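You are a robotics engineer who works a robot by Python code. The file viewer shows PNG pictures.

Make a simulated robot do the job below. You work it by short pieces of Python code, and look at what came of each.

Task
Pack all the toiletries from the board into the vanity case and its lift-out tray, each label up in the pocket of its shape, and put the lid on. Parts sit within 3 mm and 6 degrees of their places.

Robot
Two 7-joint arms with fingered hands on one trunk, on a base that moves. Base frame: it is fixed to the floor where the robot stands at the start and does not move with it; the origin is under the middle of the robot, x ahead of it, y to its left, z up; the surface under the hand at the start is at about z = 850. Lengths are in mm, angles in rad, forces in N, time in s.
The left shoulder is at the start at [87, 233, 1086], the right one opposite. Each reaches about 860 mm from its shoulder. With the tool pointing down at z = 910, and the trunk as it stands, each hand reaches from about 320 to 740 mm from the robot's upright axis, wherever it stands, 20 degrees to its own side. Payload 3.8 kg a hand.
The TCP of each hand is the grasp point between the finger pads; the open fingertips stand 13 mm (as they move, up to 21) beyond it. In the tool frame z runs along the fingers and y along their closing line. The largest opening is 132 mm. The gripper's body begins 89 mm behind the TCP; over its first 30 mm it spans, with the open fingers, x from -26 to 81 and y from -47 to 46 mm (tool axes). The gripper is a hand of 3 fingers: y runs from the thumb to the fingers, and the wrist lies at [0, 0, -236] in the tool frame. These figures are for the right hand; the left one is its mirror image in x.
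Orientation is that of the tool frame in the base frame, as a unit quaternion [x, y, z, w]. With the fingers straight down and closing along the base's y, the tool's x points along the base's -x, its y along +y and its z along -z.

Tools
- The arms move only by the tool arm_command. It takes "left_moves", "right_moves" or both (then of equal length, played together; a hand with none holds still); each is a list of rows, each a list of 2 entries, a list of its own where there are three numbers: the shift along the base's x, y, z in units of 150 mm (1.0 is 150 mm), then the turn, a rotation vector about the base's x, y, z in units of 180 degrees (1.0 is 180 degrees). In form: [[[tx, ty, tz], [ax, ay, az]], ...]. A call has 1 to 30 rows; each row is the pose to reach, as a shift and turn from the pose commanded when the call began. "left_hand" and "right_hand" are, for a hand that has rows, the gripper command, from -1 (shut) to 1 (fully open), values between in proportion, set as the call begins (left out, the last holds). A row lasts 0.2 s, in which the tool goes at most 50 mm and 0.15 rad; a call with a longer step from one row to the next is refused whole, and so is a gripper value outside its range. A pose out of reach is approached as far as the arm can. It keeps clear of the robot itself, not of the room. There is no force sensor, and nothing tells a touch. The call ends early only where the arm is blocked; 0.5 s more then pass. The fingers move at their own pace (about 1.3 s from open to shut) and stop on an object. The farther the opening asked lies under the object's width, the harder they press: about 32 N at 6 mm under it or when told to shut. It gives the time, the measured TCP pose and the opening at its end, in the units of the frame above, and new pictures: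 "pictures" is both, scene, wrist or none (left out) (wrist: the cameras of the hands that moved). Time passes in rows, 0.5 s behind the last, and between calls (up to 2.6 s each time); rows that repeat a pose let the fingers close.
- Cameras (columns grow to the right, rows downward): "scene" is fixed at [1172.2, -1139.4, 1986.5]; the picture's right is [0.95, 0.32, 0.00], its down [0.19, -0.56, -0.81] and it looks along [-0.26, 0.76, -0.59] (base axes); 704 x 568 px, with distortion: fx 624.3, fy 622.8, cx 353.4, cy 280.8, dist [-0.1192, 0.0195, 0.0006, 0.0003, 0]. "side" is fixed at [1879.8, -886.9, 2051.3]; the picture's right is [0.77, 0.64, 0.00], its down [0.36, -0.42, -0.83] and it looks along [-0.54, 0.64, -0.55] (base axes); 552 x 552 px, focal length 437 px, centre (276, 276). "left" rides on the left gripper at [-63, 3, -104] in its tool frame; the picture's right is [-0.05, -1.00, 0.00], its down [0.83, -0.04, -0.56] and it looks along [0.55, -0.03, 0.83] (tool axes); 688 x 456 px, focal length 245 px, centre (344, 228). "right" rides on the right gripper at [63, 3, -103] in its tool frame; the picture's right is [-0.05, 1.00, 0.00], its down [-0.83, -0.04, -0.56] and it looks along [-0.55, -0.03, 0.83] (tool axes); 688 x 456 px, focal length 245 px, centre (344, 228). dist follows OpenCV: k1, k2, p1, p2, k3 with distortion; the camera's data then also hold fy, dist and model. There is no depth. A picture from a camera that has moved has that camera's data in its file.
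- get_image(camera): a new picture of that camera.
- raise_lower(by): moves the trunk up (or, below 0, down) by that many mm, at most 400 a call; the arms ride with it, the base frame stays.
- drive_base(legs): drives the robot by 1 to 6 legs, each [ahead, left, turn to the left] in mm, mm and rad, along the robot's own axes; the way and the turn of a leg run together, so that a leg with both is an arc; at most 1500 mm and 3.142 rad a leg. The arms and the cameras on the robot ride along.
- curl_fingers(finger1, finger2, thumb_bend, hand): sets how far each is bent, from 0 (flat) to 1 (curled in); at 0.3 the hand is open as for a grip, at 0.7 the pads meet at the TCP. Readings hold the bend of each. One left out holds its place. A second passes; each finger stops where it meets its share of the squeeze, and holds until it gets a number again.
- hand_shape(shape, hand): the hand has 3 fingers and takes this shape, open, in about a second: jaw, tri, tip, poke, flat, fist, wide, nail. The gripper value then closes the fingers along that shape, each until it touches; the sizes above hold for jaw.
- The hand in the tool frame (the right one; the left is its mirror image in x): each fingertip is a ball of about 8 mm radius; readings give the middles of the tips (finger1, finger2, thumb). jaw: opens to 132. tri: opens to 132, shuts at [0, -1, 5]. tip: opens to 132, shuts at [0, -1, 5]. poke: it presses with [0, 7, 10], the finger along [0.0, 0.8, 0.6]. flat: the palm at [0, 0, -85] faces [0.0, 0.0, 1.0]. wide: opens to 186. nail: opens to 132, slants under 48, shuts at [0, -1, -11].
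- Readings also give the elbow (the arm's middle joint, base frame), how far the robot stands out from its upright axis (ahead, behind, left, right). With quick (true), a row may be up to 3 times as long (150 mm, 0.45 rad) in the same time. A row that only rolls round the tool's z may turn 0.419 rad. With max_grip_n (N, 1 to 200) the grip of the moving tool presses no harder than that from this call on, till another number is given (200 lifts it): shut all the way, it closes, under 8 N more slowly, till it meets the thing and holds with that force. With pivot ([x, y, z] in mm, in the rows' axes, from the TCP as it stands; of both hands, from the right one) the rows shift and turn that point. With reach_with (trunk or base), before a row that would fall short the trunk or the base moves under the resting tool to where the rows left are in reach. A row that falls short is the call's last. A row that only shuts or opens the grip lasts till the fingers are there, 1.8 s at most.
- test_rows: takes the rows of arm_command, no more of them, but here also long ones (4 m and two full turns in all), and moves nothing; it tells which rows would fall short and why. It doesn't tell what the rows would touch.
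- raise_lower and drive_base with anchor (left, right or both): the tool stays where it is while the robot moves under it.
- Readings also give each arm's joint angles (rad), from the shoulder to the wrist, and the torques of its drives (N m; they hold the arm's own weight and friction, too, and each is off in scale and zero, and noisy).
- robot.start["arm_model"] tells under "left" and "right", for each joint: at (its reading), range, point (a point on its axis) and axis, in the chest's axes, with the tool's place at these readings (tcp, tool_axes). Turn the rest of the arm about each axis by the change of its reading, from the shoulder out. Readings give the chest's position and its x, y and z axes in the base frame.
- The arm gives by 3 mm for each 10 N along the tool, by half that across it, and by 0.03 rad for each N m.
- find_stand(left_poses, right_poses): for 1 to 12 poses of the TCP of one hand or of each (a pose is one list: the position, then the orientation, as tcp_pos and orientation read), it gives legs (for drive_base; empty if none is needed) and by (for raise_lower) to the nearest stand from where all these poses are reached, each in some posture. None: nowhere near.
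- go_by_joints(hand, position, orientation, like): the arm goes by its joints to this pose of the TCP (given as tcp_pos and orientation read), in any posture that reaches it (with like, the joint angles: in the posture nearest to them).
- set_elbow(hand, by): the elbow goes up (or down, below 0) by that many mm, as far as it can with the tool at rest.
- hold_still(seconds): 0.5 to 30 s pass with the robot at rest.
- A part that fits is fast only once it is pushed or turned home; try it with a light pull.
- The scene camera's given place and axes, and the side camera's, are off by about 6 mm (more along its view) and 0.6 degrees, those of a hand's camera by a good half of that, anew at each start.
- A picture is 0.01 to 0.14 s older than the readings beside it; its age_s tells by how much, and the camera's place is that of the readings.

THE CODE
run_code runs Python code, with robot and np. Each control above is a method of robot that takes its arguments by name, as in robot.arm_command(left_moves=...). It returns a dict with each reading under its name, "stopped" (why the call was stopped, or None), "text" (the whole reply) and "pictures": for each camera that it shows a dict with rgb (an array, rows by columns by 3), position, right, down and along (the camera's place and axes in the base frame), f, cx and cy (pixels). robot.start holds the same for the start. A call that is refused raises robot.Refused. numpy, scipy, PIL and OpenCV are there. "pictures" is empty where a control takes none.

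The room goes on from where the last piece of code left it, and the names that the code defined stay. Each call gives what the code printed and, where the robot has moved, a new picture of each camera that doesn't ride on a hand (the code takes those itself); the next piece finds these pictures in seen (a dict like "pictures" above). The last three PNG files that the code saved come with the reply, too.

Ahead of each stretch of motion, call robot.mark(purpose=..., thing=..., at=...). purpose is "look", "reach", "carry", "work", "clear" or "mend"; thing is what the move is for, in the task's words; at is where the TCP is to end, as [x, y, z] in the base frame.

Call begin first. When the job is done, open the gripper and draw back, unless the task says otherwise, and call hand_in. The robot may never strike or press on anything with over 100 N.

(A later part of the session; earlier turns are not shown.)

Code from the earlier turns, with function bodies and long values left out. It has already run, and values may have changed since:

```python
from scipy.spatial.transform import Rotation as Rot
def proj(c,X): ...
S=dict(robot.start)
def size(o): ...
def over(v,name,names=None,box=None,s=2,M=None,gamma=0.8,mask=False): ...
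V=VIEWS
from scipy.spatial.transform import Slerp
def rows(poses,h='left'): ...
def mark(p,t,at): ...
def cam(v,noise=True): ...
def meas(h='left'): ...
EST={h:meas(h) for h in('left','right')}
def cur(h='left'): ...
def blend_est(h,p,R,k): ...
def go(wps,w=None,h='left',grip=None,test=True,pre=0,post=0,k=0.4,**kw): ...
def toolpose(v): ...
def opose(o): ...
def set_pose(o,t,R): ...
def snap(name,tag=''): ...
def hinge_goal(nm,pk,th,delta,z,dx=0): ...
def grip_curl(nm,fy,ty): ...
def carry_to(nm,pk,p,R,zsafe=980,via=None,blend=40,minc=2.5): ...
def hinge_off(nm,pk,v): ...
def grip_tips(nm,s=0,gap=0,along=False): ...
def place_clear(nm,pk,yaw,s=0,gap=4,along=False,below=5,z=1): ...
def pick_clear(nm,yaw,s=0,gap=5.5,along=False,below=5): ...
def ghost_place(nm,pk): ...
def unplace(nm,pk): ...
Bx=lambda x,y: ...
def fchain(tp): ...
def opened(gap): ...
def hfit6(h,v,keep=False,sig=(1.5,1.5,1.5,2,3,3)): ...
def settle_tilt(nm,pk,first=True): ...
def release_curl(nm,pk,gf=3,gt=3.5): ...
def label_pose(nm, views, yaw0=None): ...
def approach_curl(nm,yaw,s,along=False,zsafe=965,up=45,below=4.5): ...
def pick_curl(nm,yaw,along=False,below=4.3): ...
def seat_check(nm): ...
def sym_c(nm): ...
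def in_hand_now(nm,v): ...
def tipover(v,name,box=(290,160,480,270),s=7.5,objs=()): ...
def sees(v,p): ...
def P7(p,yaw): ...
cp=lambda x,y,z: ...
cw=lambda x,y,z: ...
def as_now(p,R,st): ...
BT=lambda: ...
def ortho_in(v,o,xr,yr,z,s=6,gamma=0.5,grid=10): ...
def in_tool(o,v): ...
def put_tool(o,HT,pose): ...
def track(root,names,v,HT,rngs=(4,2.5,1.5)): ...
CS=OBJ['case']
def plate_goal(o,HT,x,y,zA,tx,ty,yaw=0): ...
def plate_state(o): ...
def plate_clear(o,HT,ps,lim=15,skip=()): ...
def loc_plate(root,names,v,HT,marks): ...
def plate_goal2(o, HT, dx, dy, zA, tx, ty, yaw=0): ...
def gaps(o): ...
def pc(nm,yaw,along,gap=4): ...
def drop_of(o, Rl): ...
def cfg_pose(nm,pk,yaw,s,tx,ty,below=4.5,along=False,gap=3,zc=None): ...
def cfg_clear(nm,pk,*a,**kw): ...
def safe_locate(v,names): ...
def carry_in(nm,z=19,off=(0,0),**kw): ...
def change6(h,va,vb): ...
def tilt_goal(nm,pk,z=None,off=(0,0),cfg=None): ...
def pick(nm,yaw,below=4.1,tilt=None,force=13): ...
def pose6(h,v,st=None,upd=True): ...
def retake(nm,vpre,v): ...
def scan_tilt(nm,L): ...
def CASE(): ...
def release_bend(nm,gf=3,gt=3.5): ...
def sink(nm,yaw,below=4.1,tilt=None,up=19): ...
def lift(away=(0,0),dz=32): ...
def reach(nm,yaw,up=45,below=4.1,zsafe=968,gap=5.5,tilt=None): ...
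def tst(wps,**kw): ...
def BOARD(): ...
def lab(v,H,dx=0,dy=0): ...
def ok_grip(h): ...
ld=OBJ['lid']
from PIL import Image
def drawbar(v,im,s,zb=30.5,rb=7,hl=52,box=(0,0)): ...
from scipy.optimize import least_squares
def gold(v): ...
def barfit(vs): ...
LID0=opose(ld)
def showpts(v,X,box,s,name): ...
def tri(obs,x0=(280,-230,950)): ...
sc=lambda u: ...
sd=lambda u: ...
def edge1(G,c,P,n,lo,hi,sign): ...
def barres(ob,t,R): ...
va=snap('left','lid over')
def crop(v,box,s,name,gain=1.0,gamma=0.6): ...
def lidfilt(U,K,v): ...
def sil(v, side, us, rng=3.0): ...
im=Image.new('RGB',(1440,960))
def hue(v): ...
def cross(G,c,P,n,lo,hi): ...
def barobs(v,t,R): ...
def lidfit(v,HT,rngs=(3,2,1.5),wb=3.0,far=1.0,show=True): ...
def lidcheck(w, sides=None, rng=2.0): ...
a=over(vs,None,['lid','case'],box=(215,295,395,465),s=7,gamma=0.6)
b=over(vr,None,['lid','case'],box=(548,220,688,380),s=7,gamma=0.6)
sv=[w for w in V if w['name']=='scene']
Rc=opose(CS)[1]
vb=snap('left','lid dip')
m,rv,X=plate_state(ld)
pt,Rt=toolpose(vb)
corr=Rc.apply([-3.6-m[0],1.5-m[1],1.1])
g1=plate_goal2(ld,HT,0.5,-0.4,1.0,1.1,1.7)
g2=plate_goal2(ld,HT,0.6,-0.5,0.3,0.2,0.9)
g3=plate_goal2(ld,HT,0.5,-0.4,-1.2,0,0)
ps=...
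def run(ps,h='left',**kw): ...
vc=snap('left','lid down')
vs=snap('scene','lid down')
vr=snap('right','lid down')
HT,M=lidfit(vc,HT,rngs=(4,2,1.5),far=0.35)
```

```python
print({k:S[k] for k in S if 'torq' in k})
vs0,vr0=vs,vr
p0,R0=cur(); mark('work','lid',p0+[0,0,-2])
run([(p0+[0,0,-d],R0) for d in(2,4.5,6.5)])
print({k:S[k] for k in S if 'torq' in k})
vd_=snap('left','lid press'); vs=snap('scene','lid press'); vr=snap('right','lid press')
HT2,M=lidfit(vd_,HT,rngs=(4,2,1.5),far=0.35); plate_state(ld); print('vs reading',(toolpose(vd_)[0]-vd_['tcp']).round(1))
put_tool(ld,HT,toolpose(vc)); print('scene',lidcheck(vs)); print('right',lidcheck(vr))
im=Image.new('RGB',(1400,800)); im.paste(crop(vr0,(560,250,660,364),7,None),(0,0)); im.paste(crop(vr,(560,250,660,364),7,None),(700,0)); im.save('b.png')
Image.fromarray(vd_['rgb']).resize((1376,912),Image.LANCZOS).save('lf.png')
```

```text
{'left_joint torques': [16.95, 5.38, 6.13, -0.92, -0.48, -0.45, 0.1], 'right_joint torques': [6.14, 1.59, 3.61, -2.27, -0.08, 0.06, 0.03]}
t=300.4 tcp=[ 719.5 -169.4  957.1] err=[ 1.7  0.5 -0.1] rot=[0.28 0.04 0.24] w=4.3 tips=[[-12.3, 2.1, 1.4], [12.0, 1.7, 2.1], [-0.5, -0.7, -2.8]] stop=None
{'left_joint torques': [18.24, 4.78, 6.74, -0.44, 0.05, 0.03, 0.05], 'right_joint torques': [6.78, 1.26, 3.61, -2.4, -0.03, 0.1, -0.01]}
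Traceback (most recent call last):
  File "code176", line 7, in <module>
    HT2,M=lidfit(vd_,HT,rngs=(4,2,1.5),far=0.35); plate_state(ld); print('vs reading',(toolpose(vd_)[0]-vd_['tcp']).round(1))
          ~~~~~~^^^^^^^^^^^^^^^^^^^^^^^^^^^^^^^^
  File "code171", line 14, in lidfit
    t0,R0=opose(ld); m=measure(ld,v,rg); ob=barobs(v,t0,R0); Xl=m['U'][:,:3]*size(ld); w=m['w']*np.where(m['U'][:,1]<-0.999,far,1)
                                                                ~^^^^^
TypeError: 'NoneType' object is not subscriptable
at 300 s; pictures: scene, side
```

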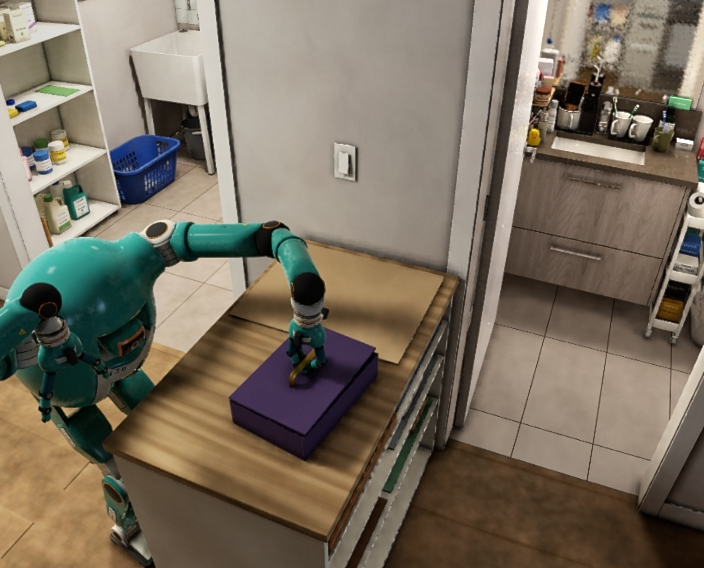

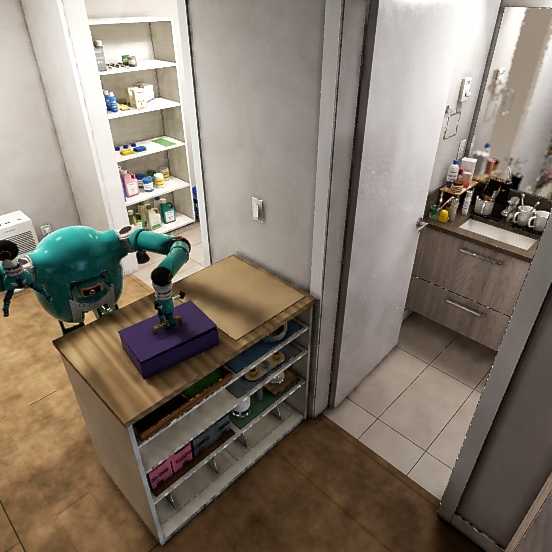

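```python
im=Image.new('RGB',(1400,800)); im.paste(crop(vr0,(560,250,660,364),7,None),(0,0)); im.paste(crop(vr,(560,250,660,364),7,None),(700,0)); im.save('b.png')
Image.fromarray(vd_['rgb']).resize((1376,912),Image.LANCZOS).save('lf.png'); crop(vs,(215,295,395,465),7,'c.png'); print(S['left_bend'])
```

```text
[0.73, 0.73, 0.72]
at 300 s; pictures: b.png, lf.png, c.png
```

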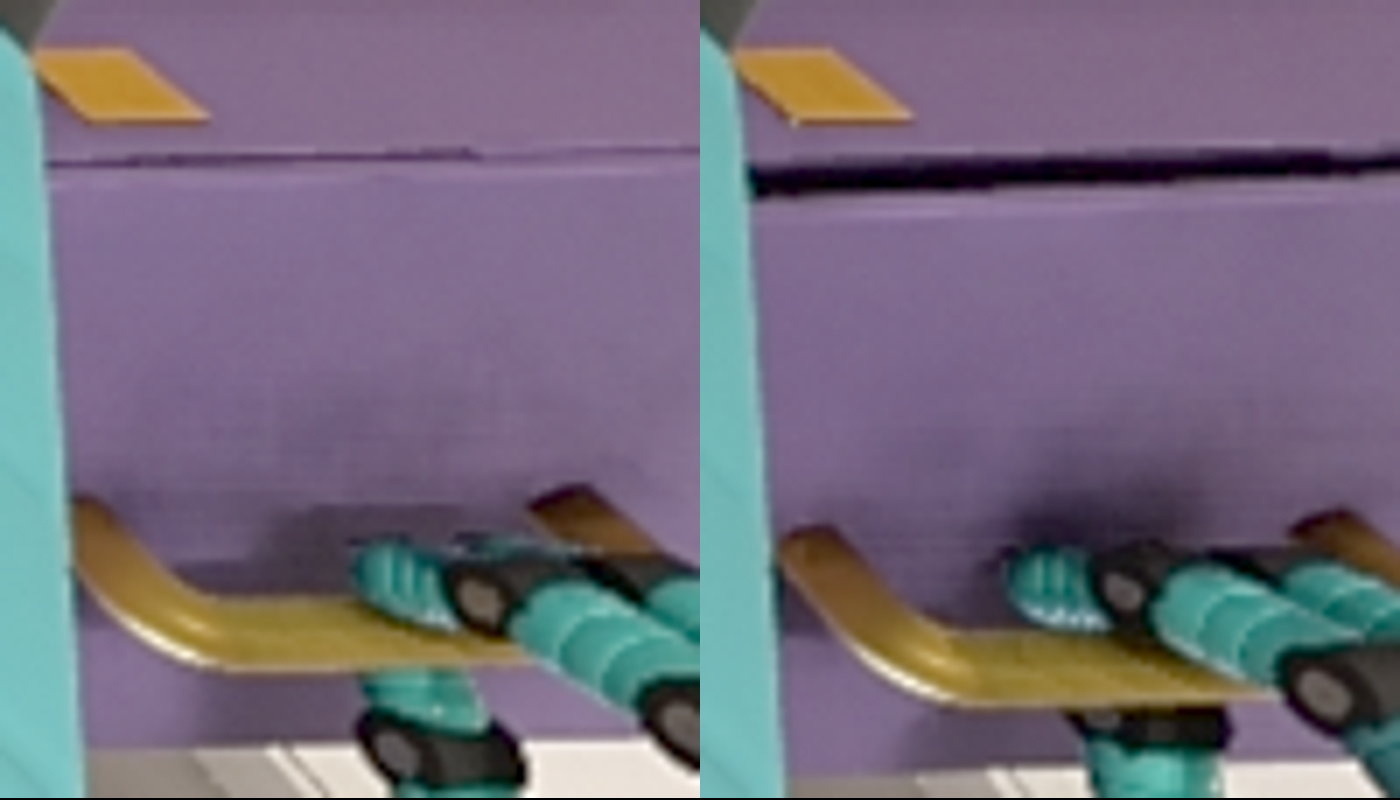

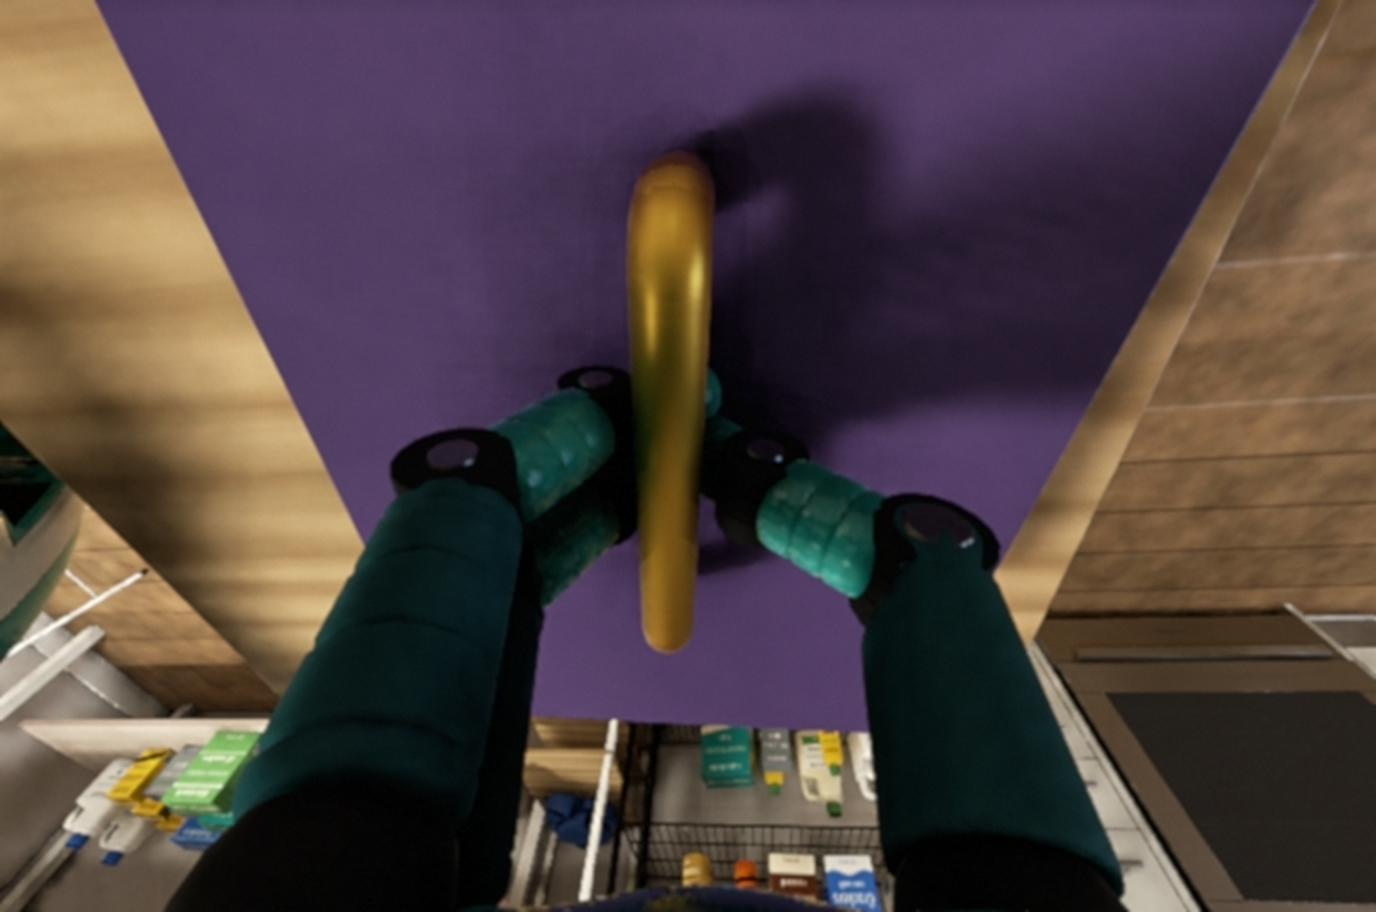

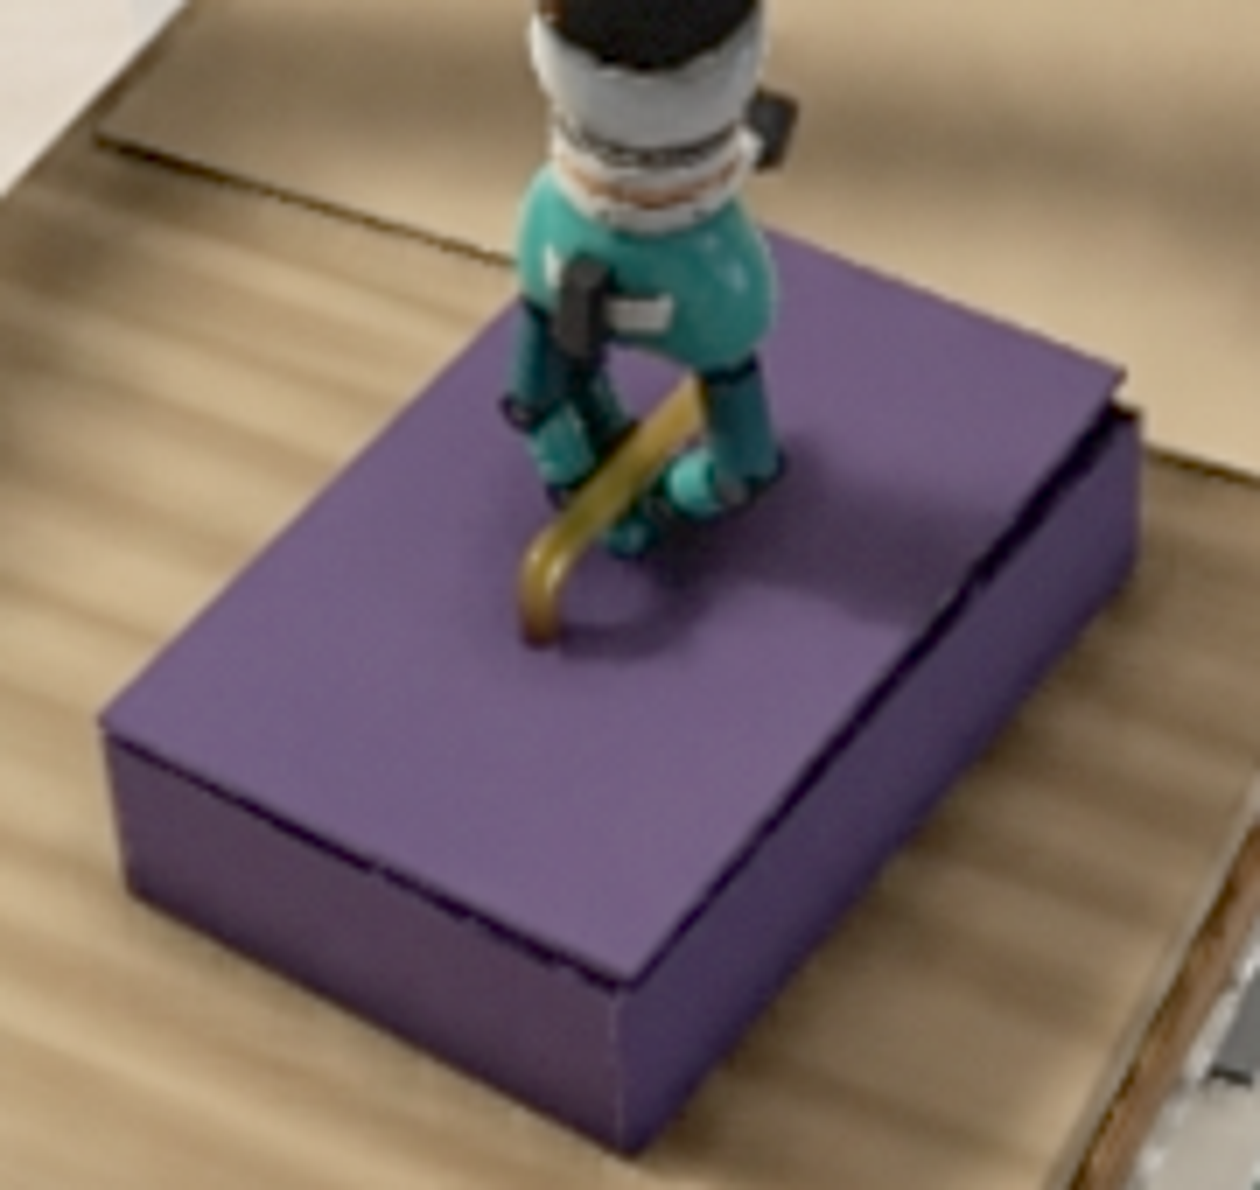

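```python
put_tool(ld,HT,toolpose(vc)); t,R=opose(ld); SEAT=(t.copy(),R)
# start from hand-picked outline points
pts={'-x':[(97,0),(362,545)],'+x':[(1314,0),(1000,566)],'-y':[(540,716),(860,731)]}
c=cam(vd_); s=size(ld)
def dline(A,B,q):
    a,b=proj(c,np.array([A,B])); d=(b-a)/np.linalg.norm(b-a); return (np.array(q)/2-a)@np.array([-d[1],d[0]])
def f(x):
    Rr=Rot.from_rotvec(np.radians(x[3:]))*R; W=lambda p:Rr.apply(p)+t+x[:3]; r=[]
    for q in pts['-x']: r.append(dline(W([-s[0],50,s[2]]),W([-s[0],-100,s[2]]),q))
    for q in pts['+x']: r.append(dline(W([s[0],50,s[2]]),W([s[0],-100,s[2]]),q))
    for q in pts['-y']: r.append(dline(W([-50,-s[1],s[2]]),W([50,-s[1],s[2]]),q))
    r+=list(proj(c,W([0,66.5,s[2]+22])[None])[0]-np.array([678,152])/2)
    r+=[dline(W([0,40,s[2]+30.5]),W([0,-40,s[2]+30.5]),q) for q in((670,280),(667,620))]
    return np.array(r)
r=least_squares(f,np.zeros(6)); print(r.x.round(1),r.fun.round(1))
set_pose(ld,t+r.x[:3],Rot.from_rotvec(np.radians(r.x[3:]))*R); H2=in_tool(ld,vd_)
H2,M=lidfit(vd_,H2,rngs=(4,3,2,1.5),far=0.35); plate_state(ld); print('vs reading',(toolpose(vd_)[0]-vd_['tcp']).round(1))
print('scene',lidcheck(vs)); print('right',lidcheck(vr))
im=over(vd_,None,['lid','case'],s=2,M=M); drawbar(vd_,im,2,box=np.zeros(2)); im.save('ov.png'); over(vs,'a.png',['lid','case'],box=(215,295,395,465),s=7,gamma=0.6); over(vr,'b.png',['lid','case'],box=(548,220,688,380),s=7,gamma=0.6);
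```

```text
[-3.2 -3.4  9.4  0.9  0.5  1.4] [-0.3  1.1  0.5 -2.  -0.5 -1.3 -1.  -0.3  0.8  0.8]
turn [-0.38 -0.25  0.3 ] bar [  2.16   4.34 -15.41] edges [np.float64(0.06), np.float64(0.05), np.float64(-0.37)] bar res 0.13 -0.11 [0.05 0.46]
centre [-2.27 -1.6 ] tilt/yaw [0.15 0.4  1.76] corners over rim [ 8.7 10.2  9.6 11.1]
vs reading [-0.7 -1.8 -0.1]
scene {'lid-xtop': (63, 1.23), 'lid+ytop': (42, 1.38), 'cas+xtop': (50, -0.96), 'cas+xbot': (63, 0.53), 'cas-ytop': (26, -1.14), 'cas-ybot': (40, -0.13)}
right {'lid+xtop': (7, 0.67), 'lid+ytop': (7, -0.03), 'cas-xtop': (29, -0.58), 'cas-xbot': (43, 0.23)}
at 300 s; pictures: ov.png, a.png, b.png
```

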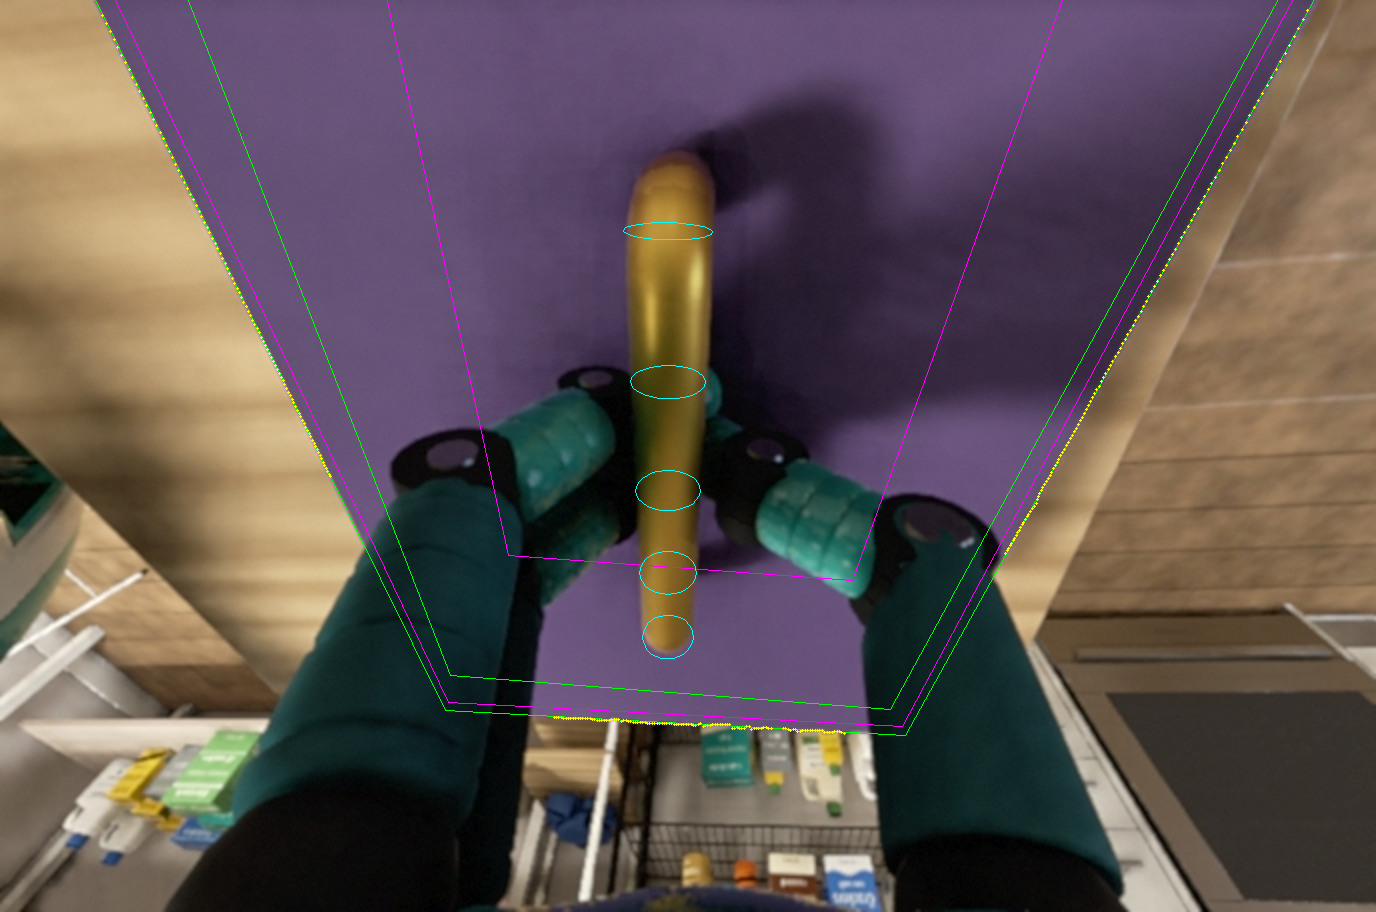

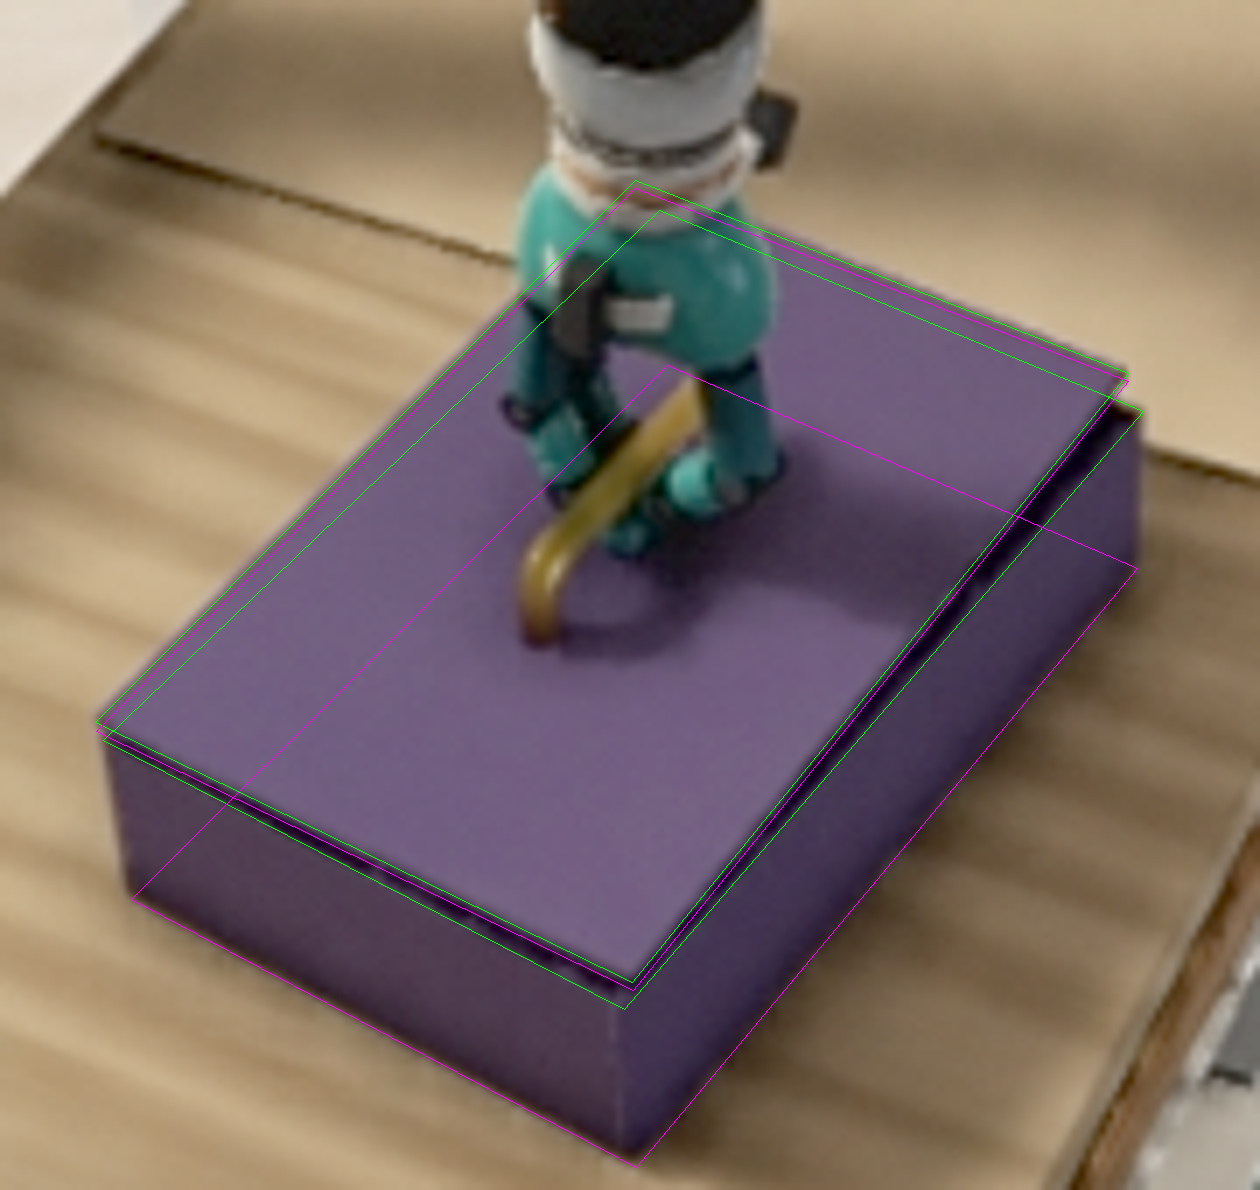

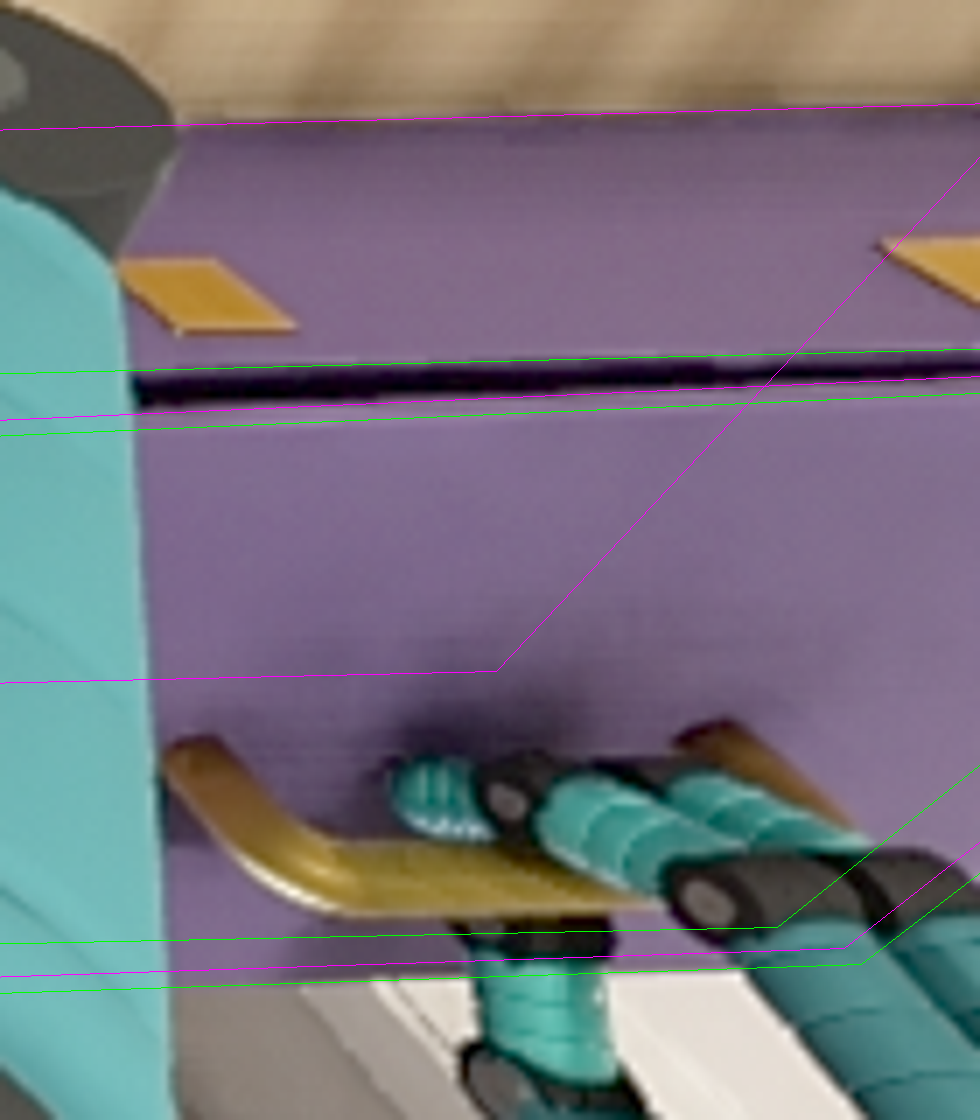

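```python
HT=H2; EST['left']=toolpose(vd_); p0,R0=cur(); tl,Rl_=opose(ld); barc=tl+Rl_.apply([0,0,34.5])
def lidmove(dx,dy,dz,dyaw,dtx=0):
    p0,R0=cur(); Q=Rot.from_rotvec(Rc.apply(np.radians([dtx,0,dyaw])))
    return barc+Q.apply(p0-barc)+Rc.apply([dx,dy,dz]),Q*R0
mark('mend','lid',p0+Rc.apply([2.7,0.2,-10]))
run([lidmove(1.2,0.1,-0.7,-0.7),lidmove(2.4,0.2,-1.8,-1.45,-0.1),lidmove(2.7,0.2,-3.0,-1.7,-0.1)])
ve=snap('left','lid re'); vs=snap('scene','lid re'); vr=snap('right','lid re')
HT,M=lidfit(ve,HT,rngs=(5,3,2,1.5),far=0.35); plate_state(ld); print('vs reading',(toolpose(ve)[0]-ve['tcp']).round(1))
print('scene',lidcheck(vs)); print('right',lidcheck(vr))
im=over(ve,'ov.png',['lid','case'],s=2,M=M); crop(vs,(215,295,395,465),7,'c.png'); crop(vr,(548,220,688,380),7,'b.png');
```

```text
t=301.5 tcp=[ 721.8 -171.   954.6] err=[0.3 0.7 0.6] rot=[0.1  0.15 0.01] w=0.0 tips=[[-12.1, 0.5, 2.9], [11.9, 0.7, 3.2], [0.5, 0.4, -1.4]] stop=None
turn [ 1.55 -0.3   0.29] bar [  2.12   4.39 -14.71] edges [np.float64(0.05), np.float64(0.06), np.float64(-0.1)] bar res 0.15 -0.1 [0.05 0.65]
centre [ 0.67 -0.98] tilt/yaw [1.59 0.37 0.41] corners over rim [ 2.1  3.4 11.  12.3]
vs reading [-0.1 -1.2  0.4]
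scene {'lid-xtop': (64, 1.24), 'lid+ytop': (42, 1.22), 'cas+xtop': (18, 0.04), 'cas+xbot': (63, 0.45), 'cas-ybot': (40, -0.16)}
right {'lid+ytop': (9, -0.35), 'cas-xtop': (29, -0.51), 'cas-xbot': (43, 0.21)}
at 301 s; pictures: scene, side, ov.png, c.png, b.png
```

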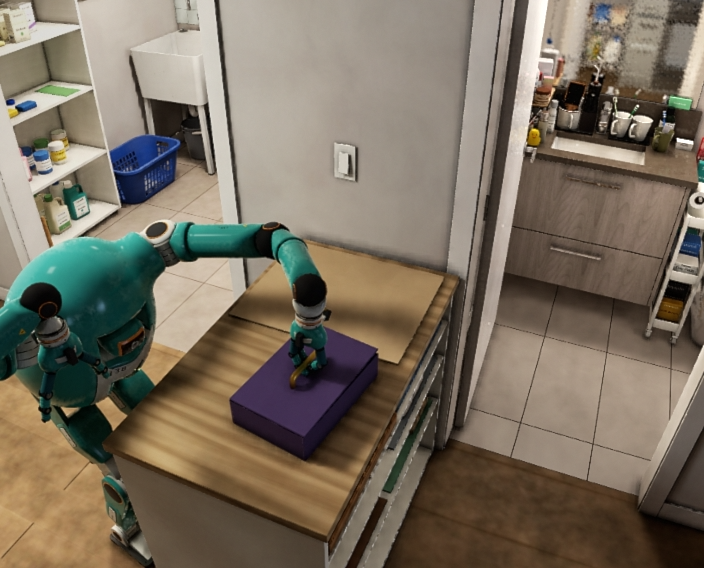

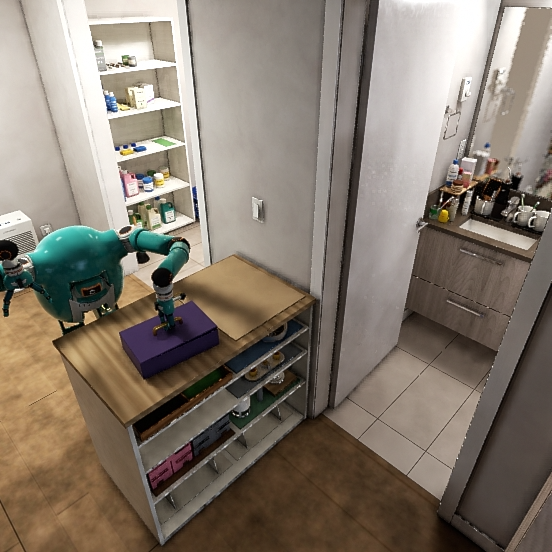

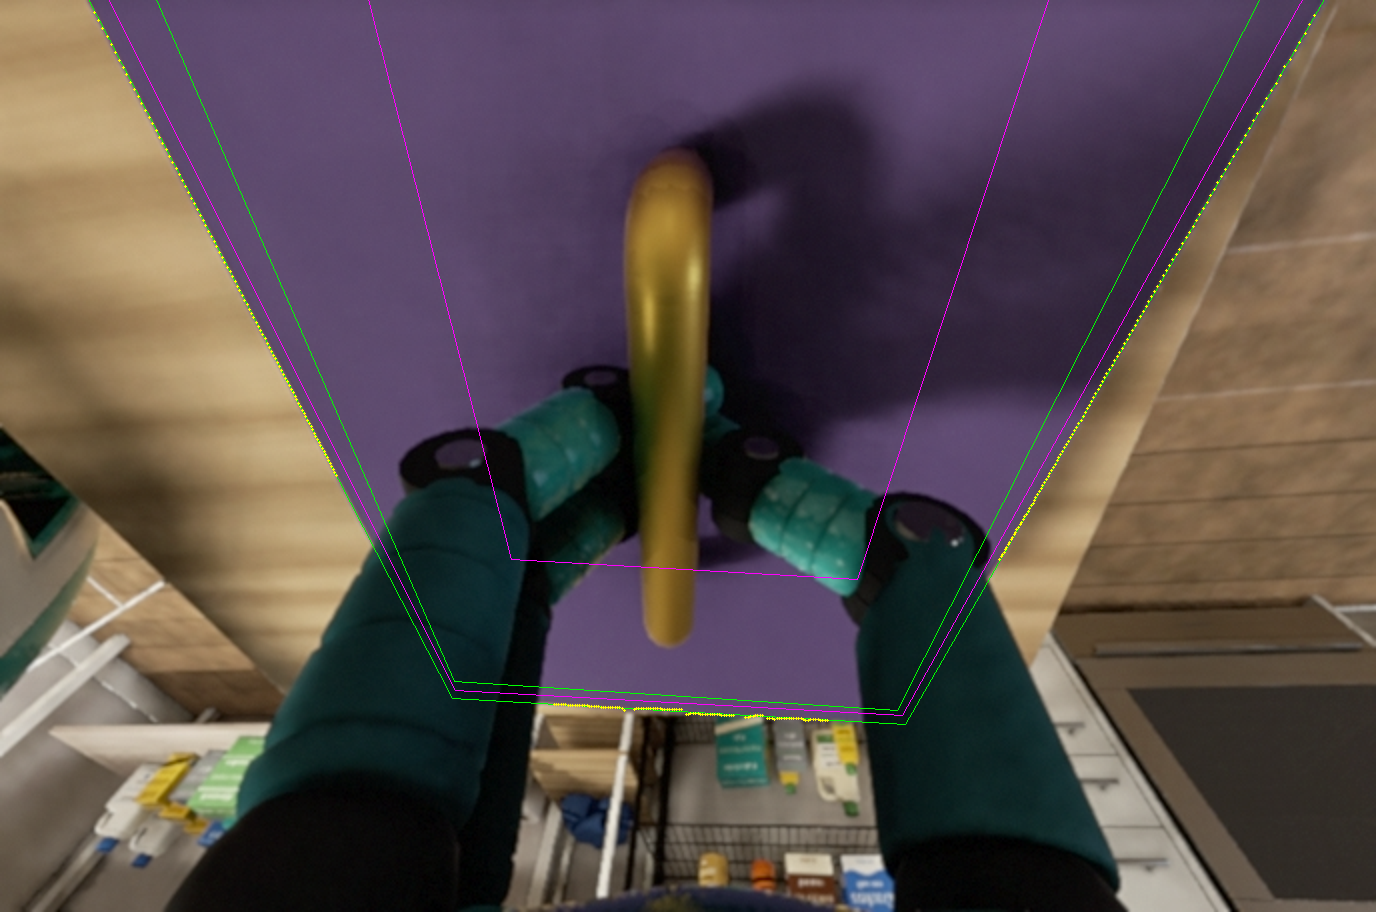

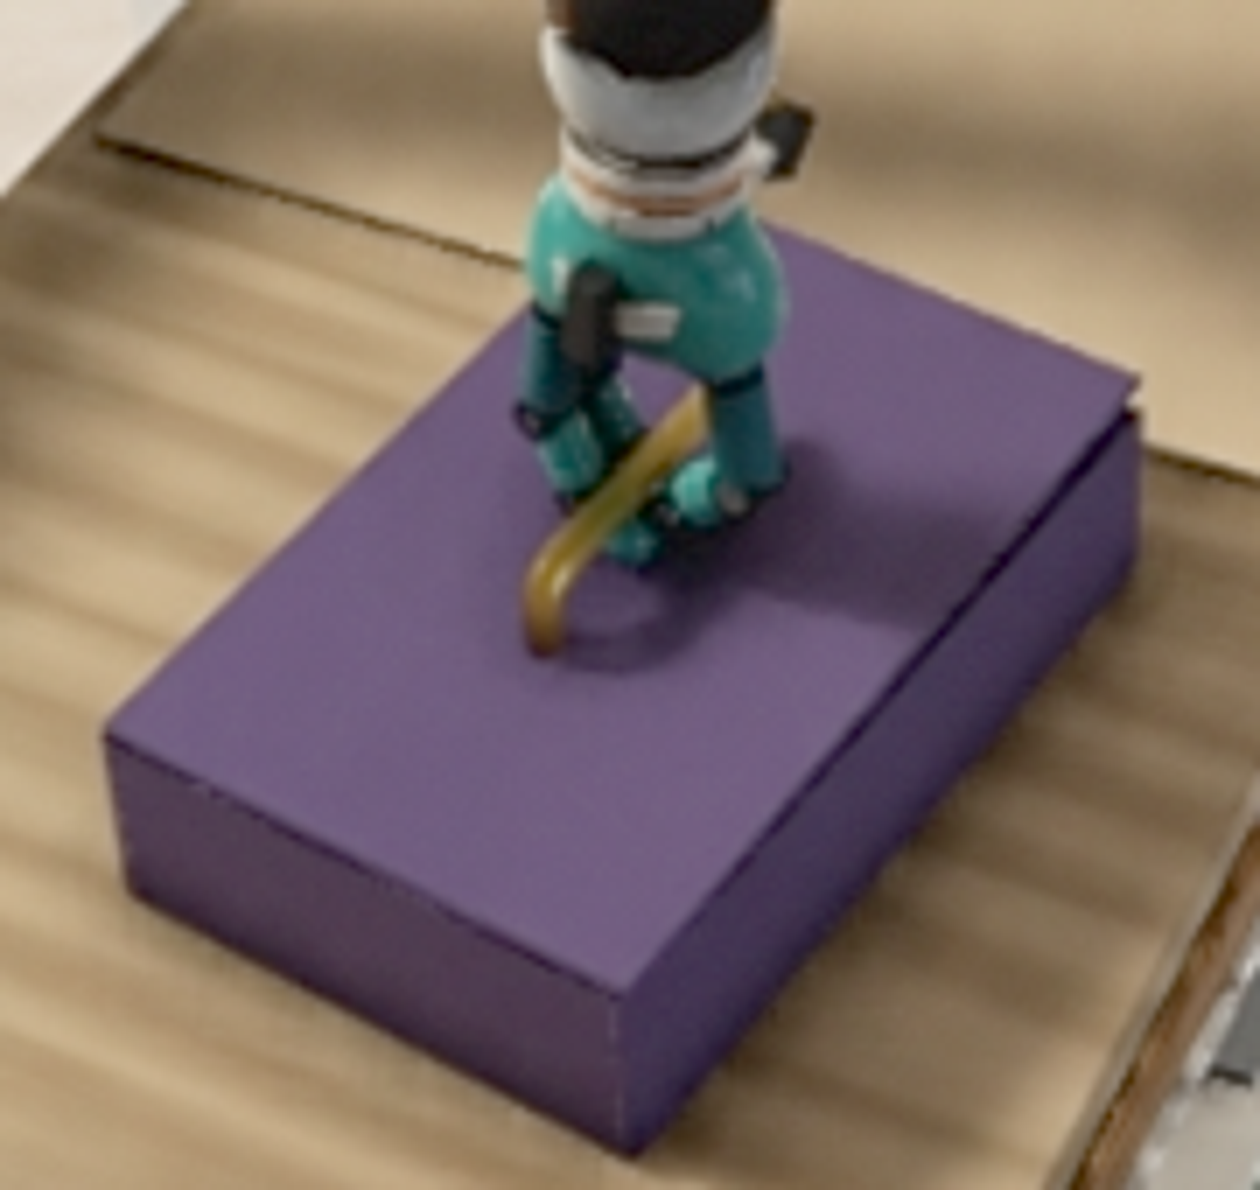

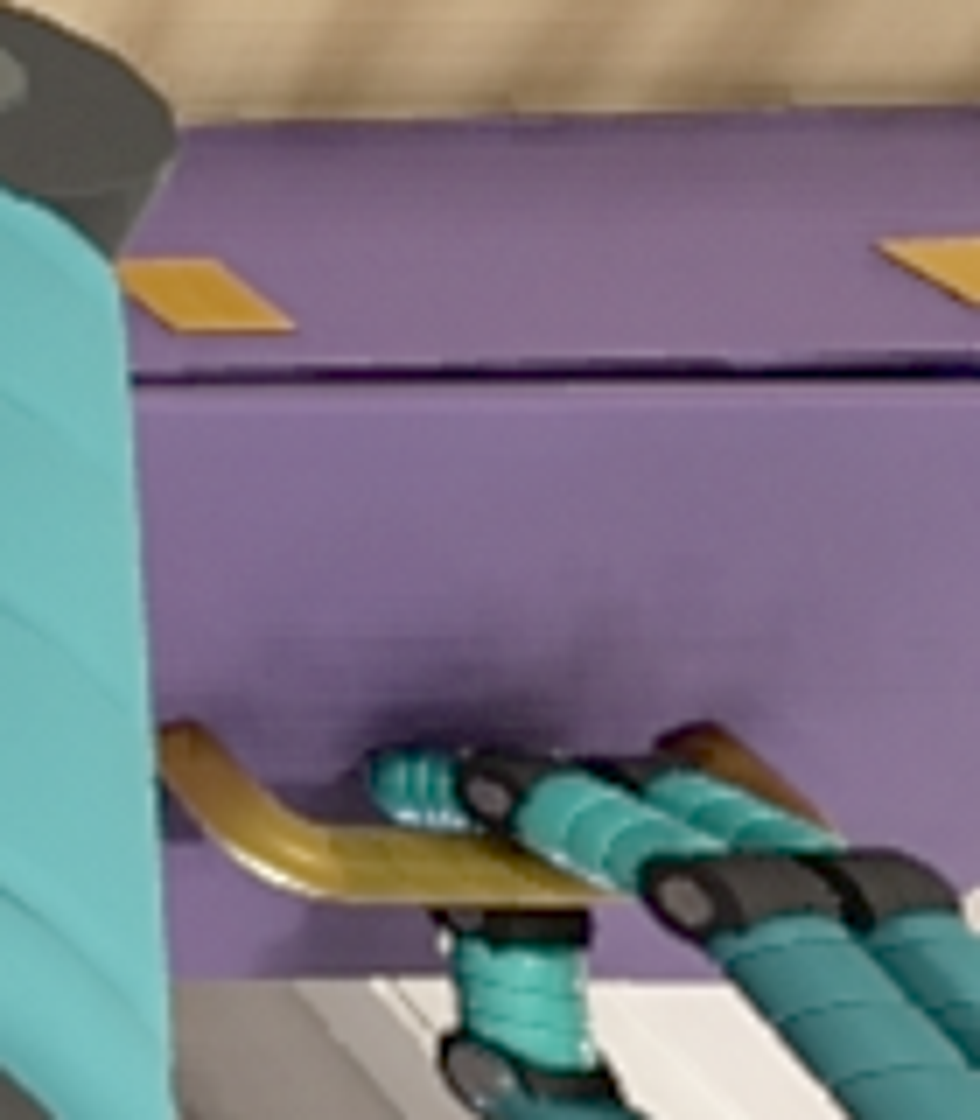

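```python
EST['left']=toolpose(ve); p0,R0=cur(); tl,Rl_=opose(ld); barc=tl+Rl_.apply([0,0,34.5])
run([lidmove(-0.1,-0.1,-1.2,-0.25),lidmove(-0.2,-0.3,-3.5,-0.38,-0.3),lidmove(-0.2,-0.3,-6.0,-0.38,-0.6),lidmove(-0.2,-0.3,-7.8,-0.38,-0.8)])
vf=snap('left','lid re2'); vs=snap('scene','lid re2'); vr=snap('right','lid re2')
set_pose(ld,*SEAT); HT,M=lidfit(vf,in_tool(ld,vf),rngs=(6,4,3,2,1.5),far=0.35); plate_state(ld); print('vs reading',(toolpose(vf)[0]-vf['tcp']).round(1))
print('scene',lidcheck(vs)); print('right',lidcheck(vr))
im=over(vf,'ov.png',['lid','case'],s=2,M=M); crop(vs,(215,295,395,465),7,'c.png'); crop(vr,(548,220,688,380),7,'b.png');
```

```text
t=302.6 tcp=[ 721.5 -170.7  948. ] err=[0.1 2.  0.8] rot=[-0.2  -0.07 -0.14] w=0.0 tips=[[-12.1, 0.5, 2.9], [11.9, 0.7, 3.2], [0.5, 0.4, -1.4]] stop=None
turn [-0.03  0.06  0.09] bar [  2.27   4.3  -15.52] edges [np.float64(0.06), np.float64(0.08), np.float64(-0.52)] bar res 0.14 -0.07 [0.04 0.44]
centre [ 0.25 -1.85] tilt/yaw [-0.23  0.02  0.14] corners over rim [1.7 1.7 0.4 0.4]
vs reading [-0.5 -1.4  0. ]
scene {'lid-xtop': (65, 0.55), 'lid+ytop': (40, 1.38), 'cas+xbot': (63, 0.48), 'cas-ybot': (40, -0.14)}
right {'lid+ytop': (15, 1.53), 'cas-xbot': (43, 0.24)}
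at 303 s; pictures: scene, side, ov.png, c.png, b.png
```

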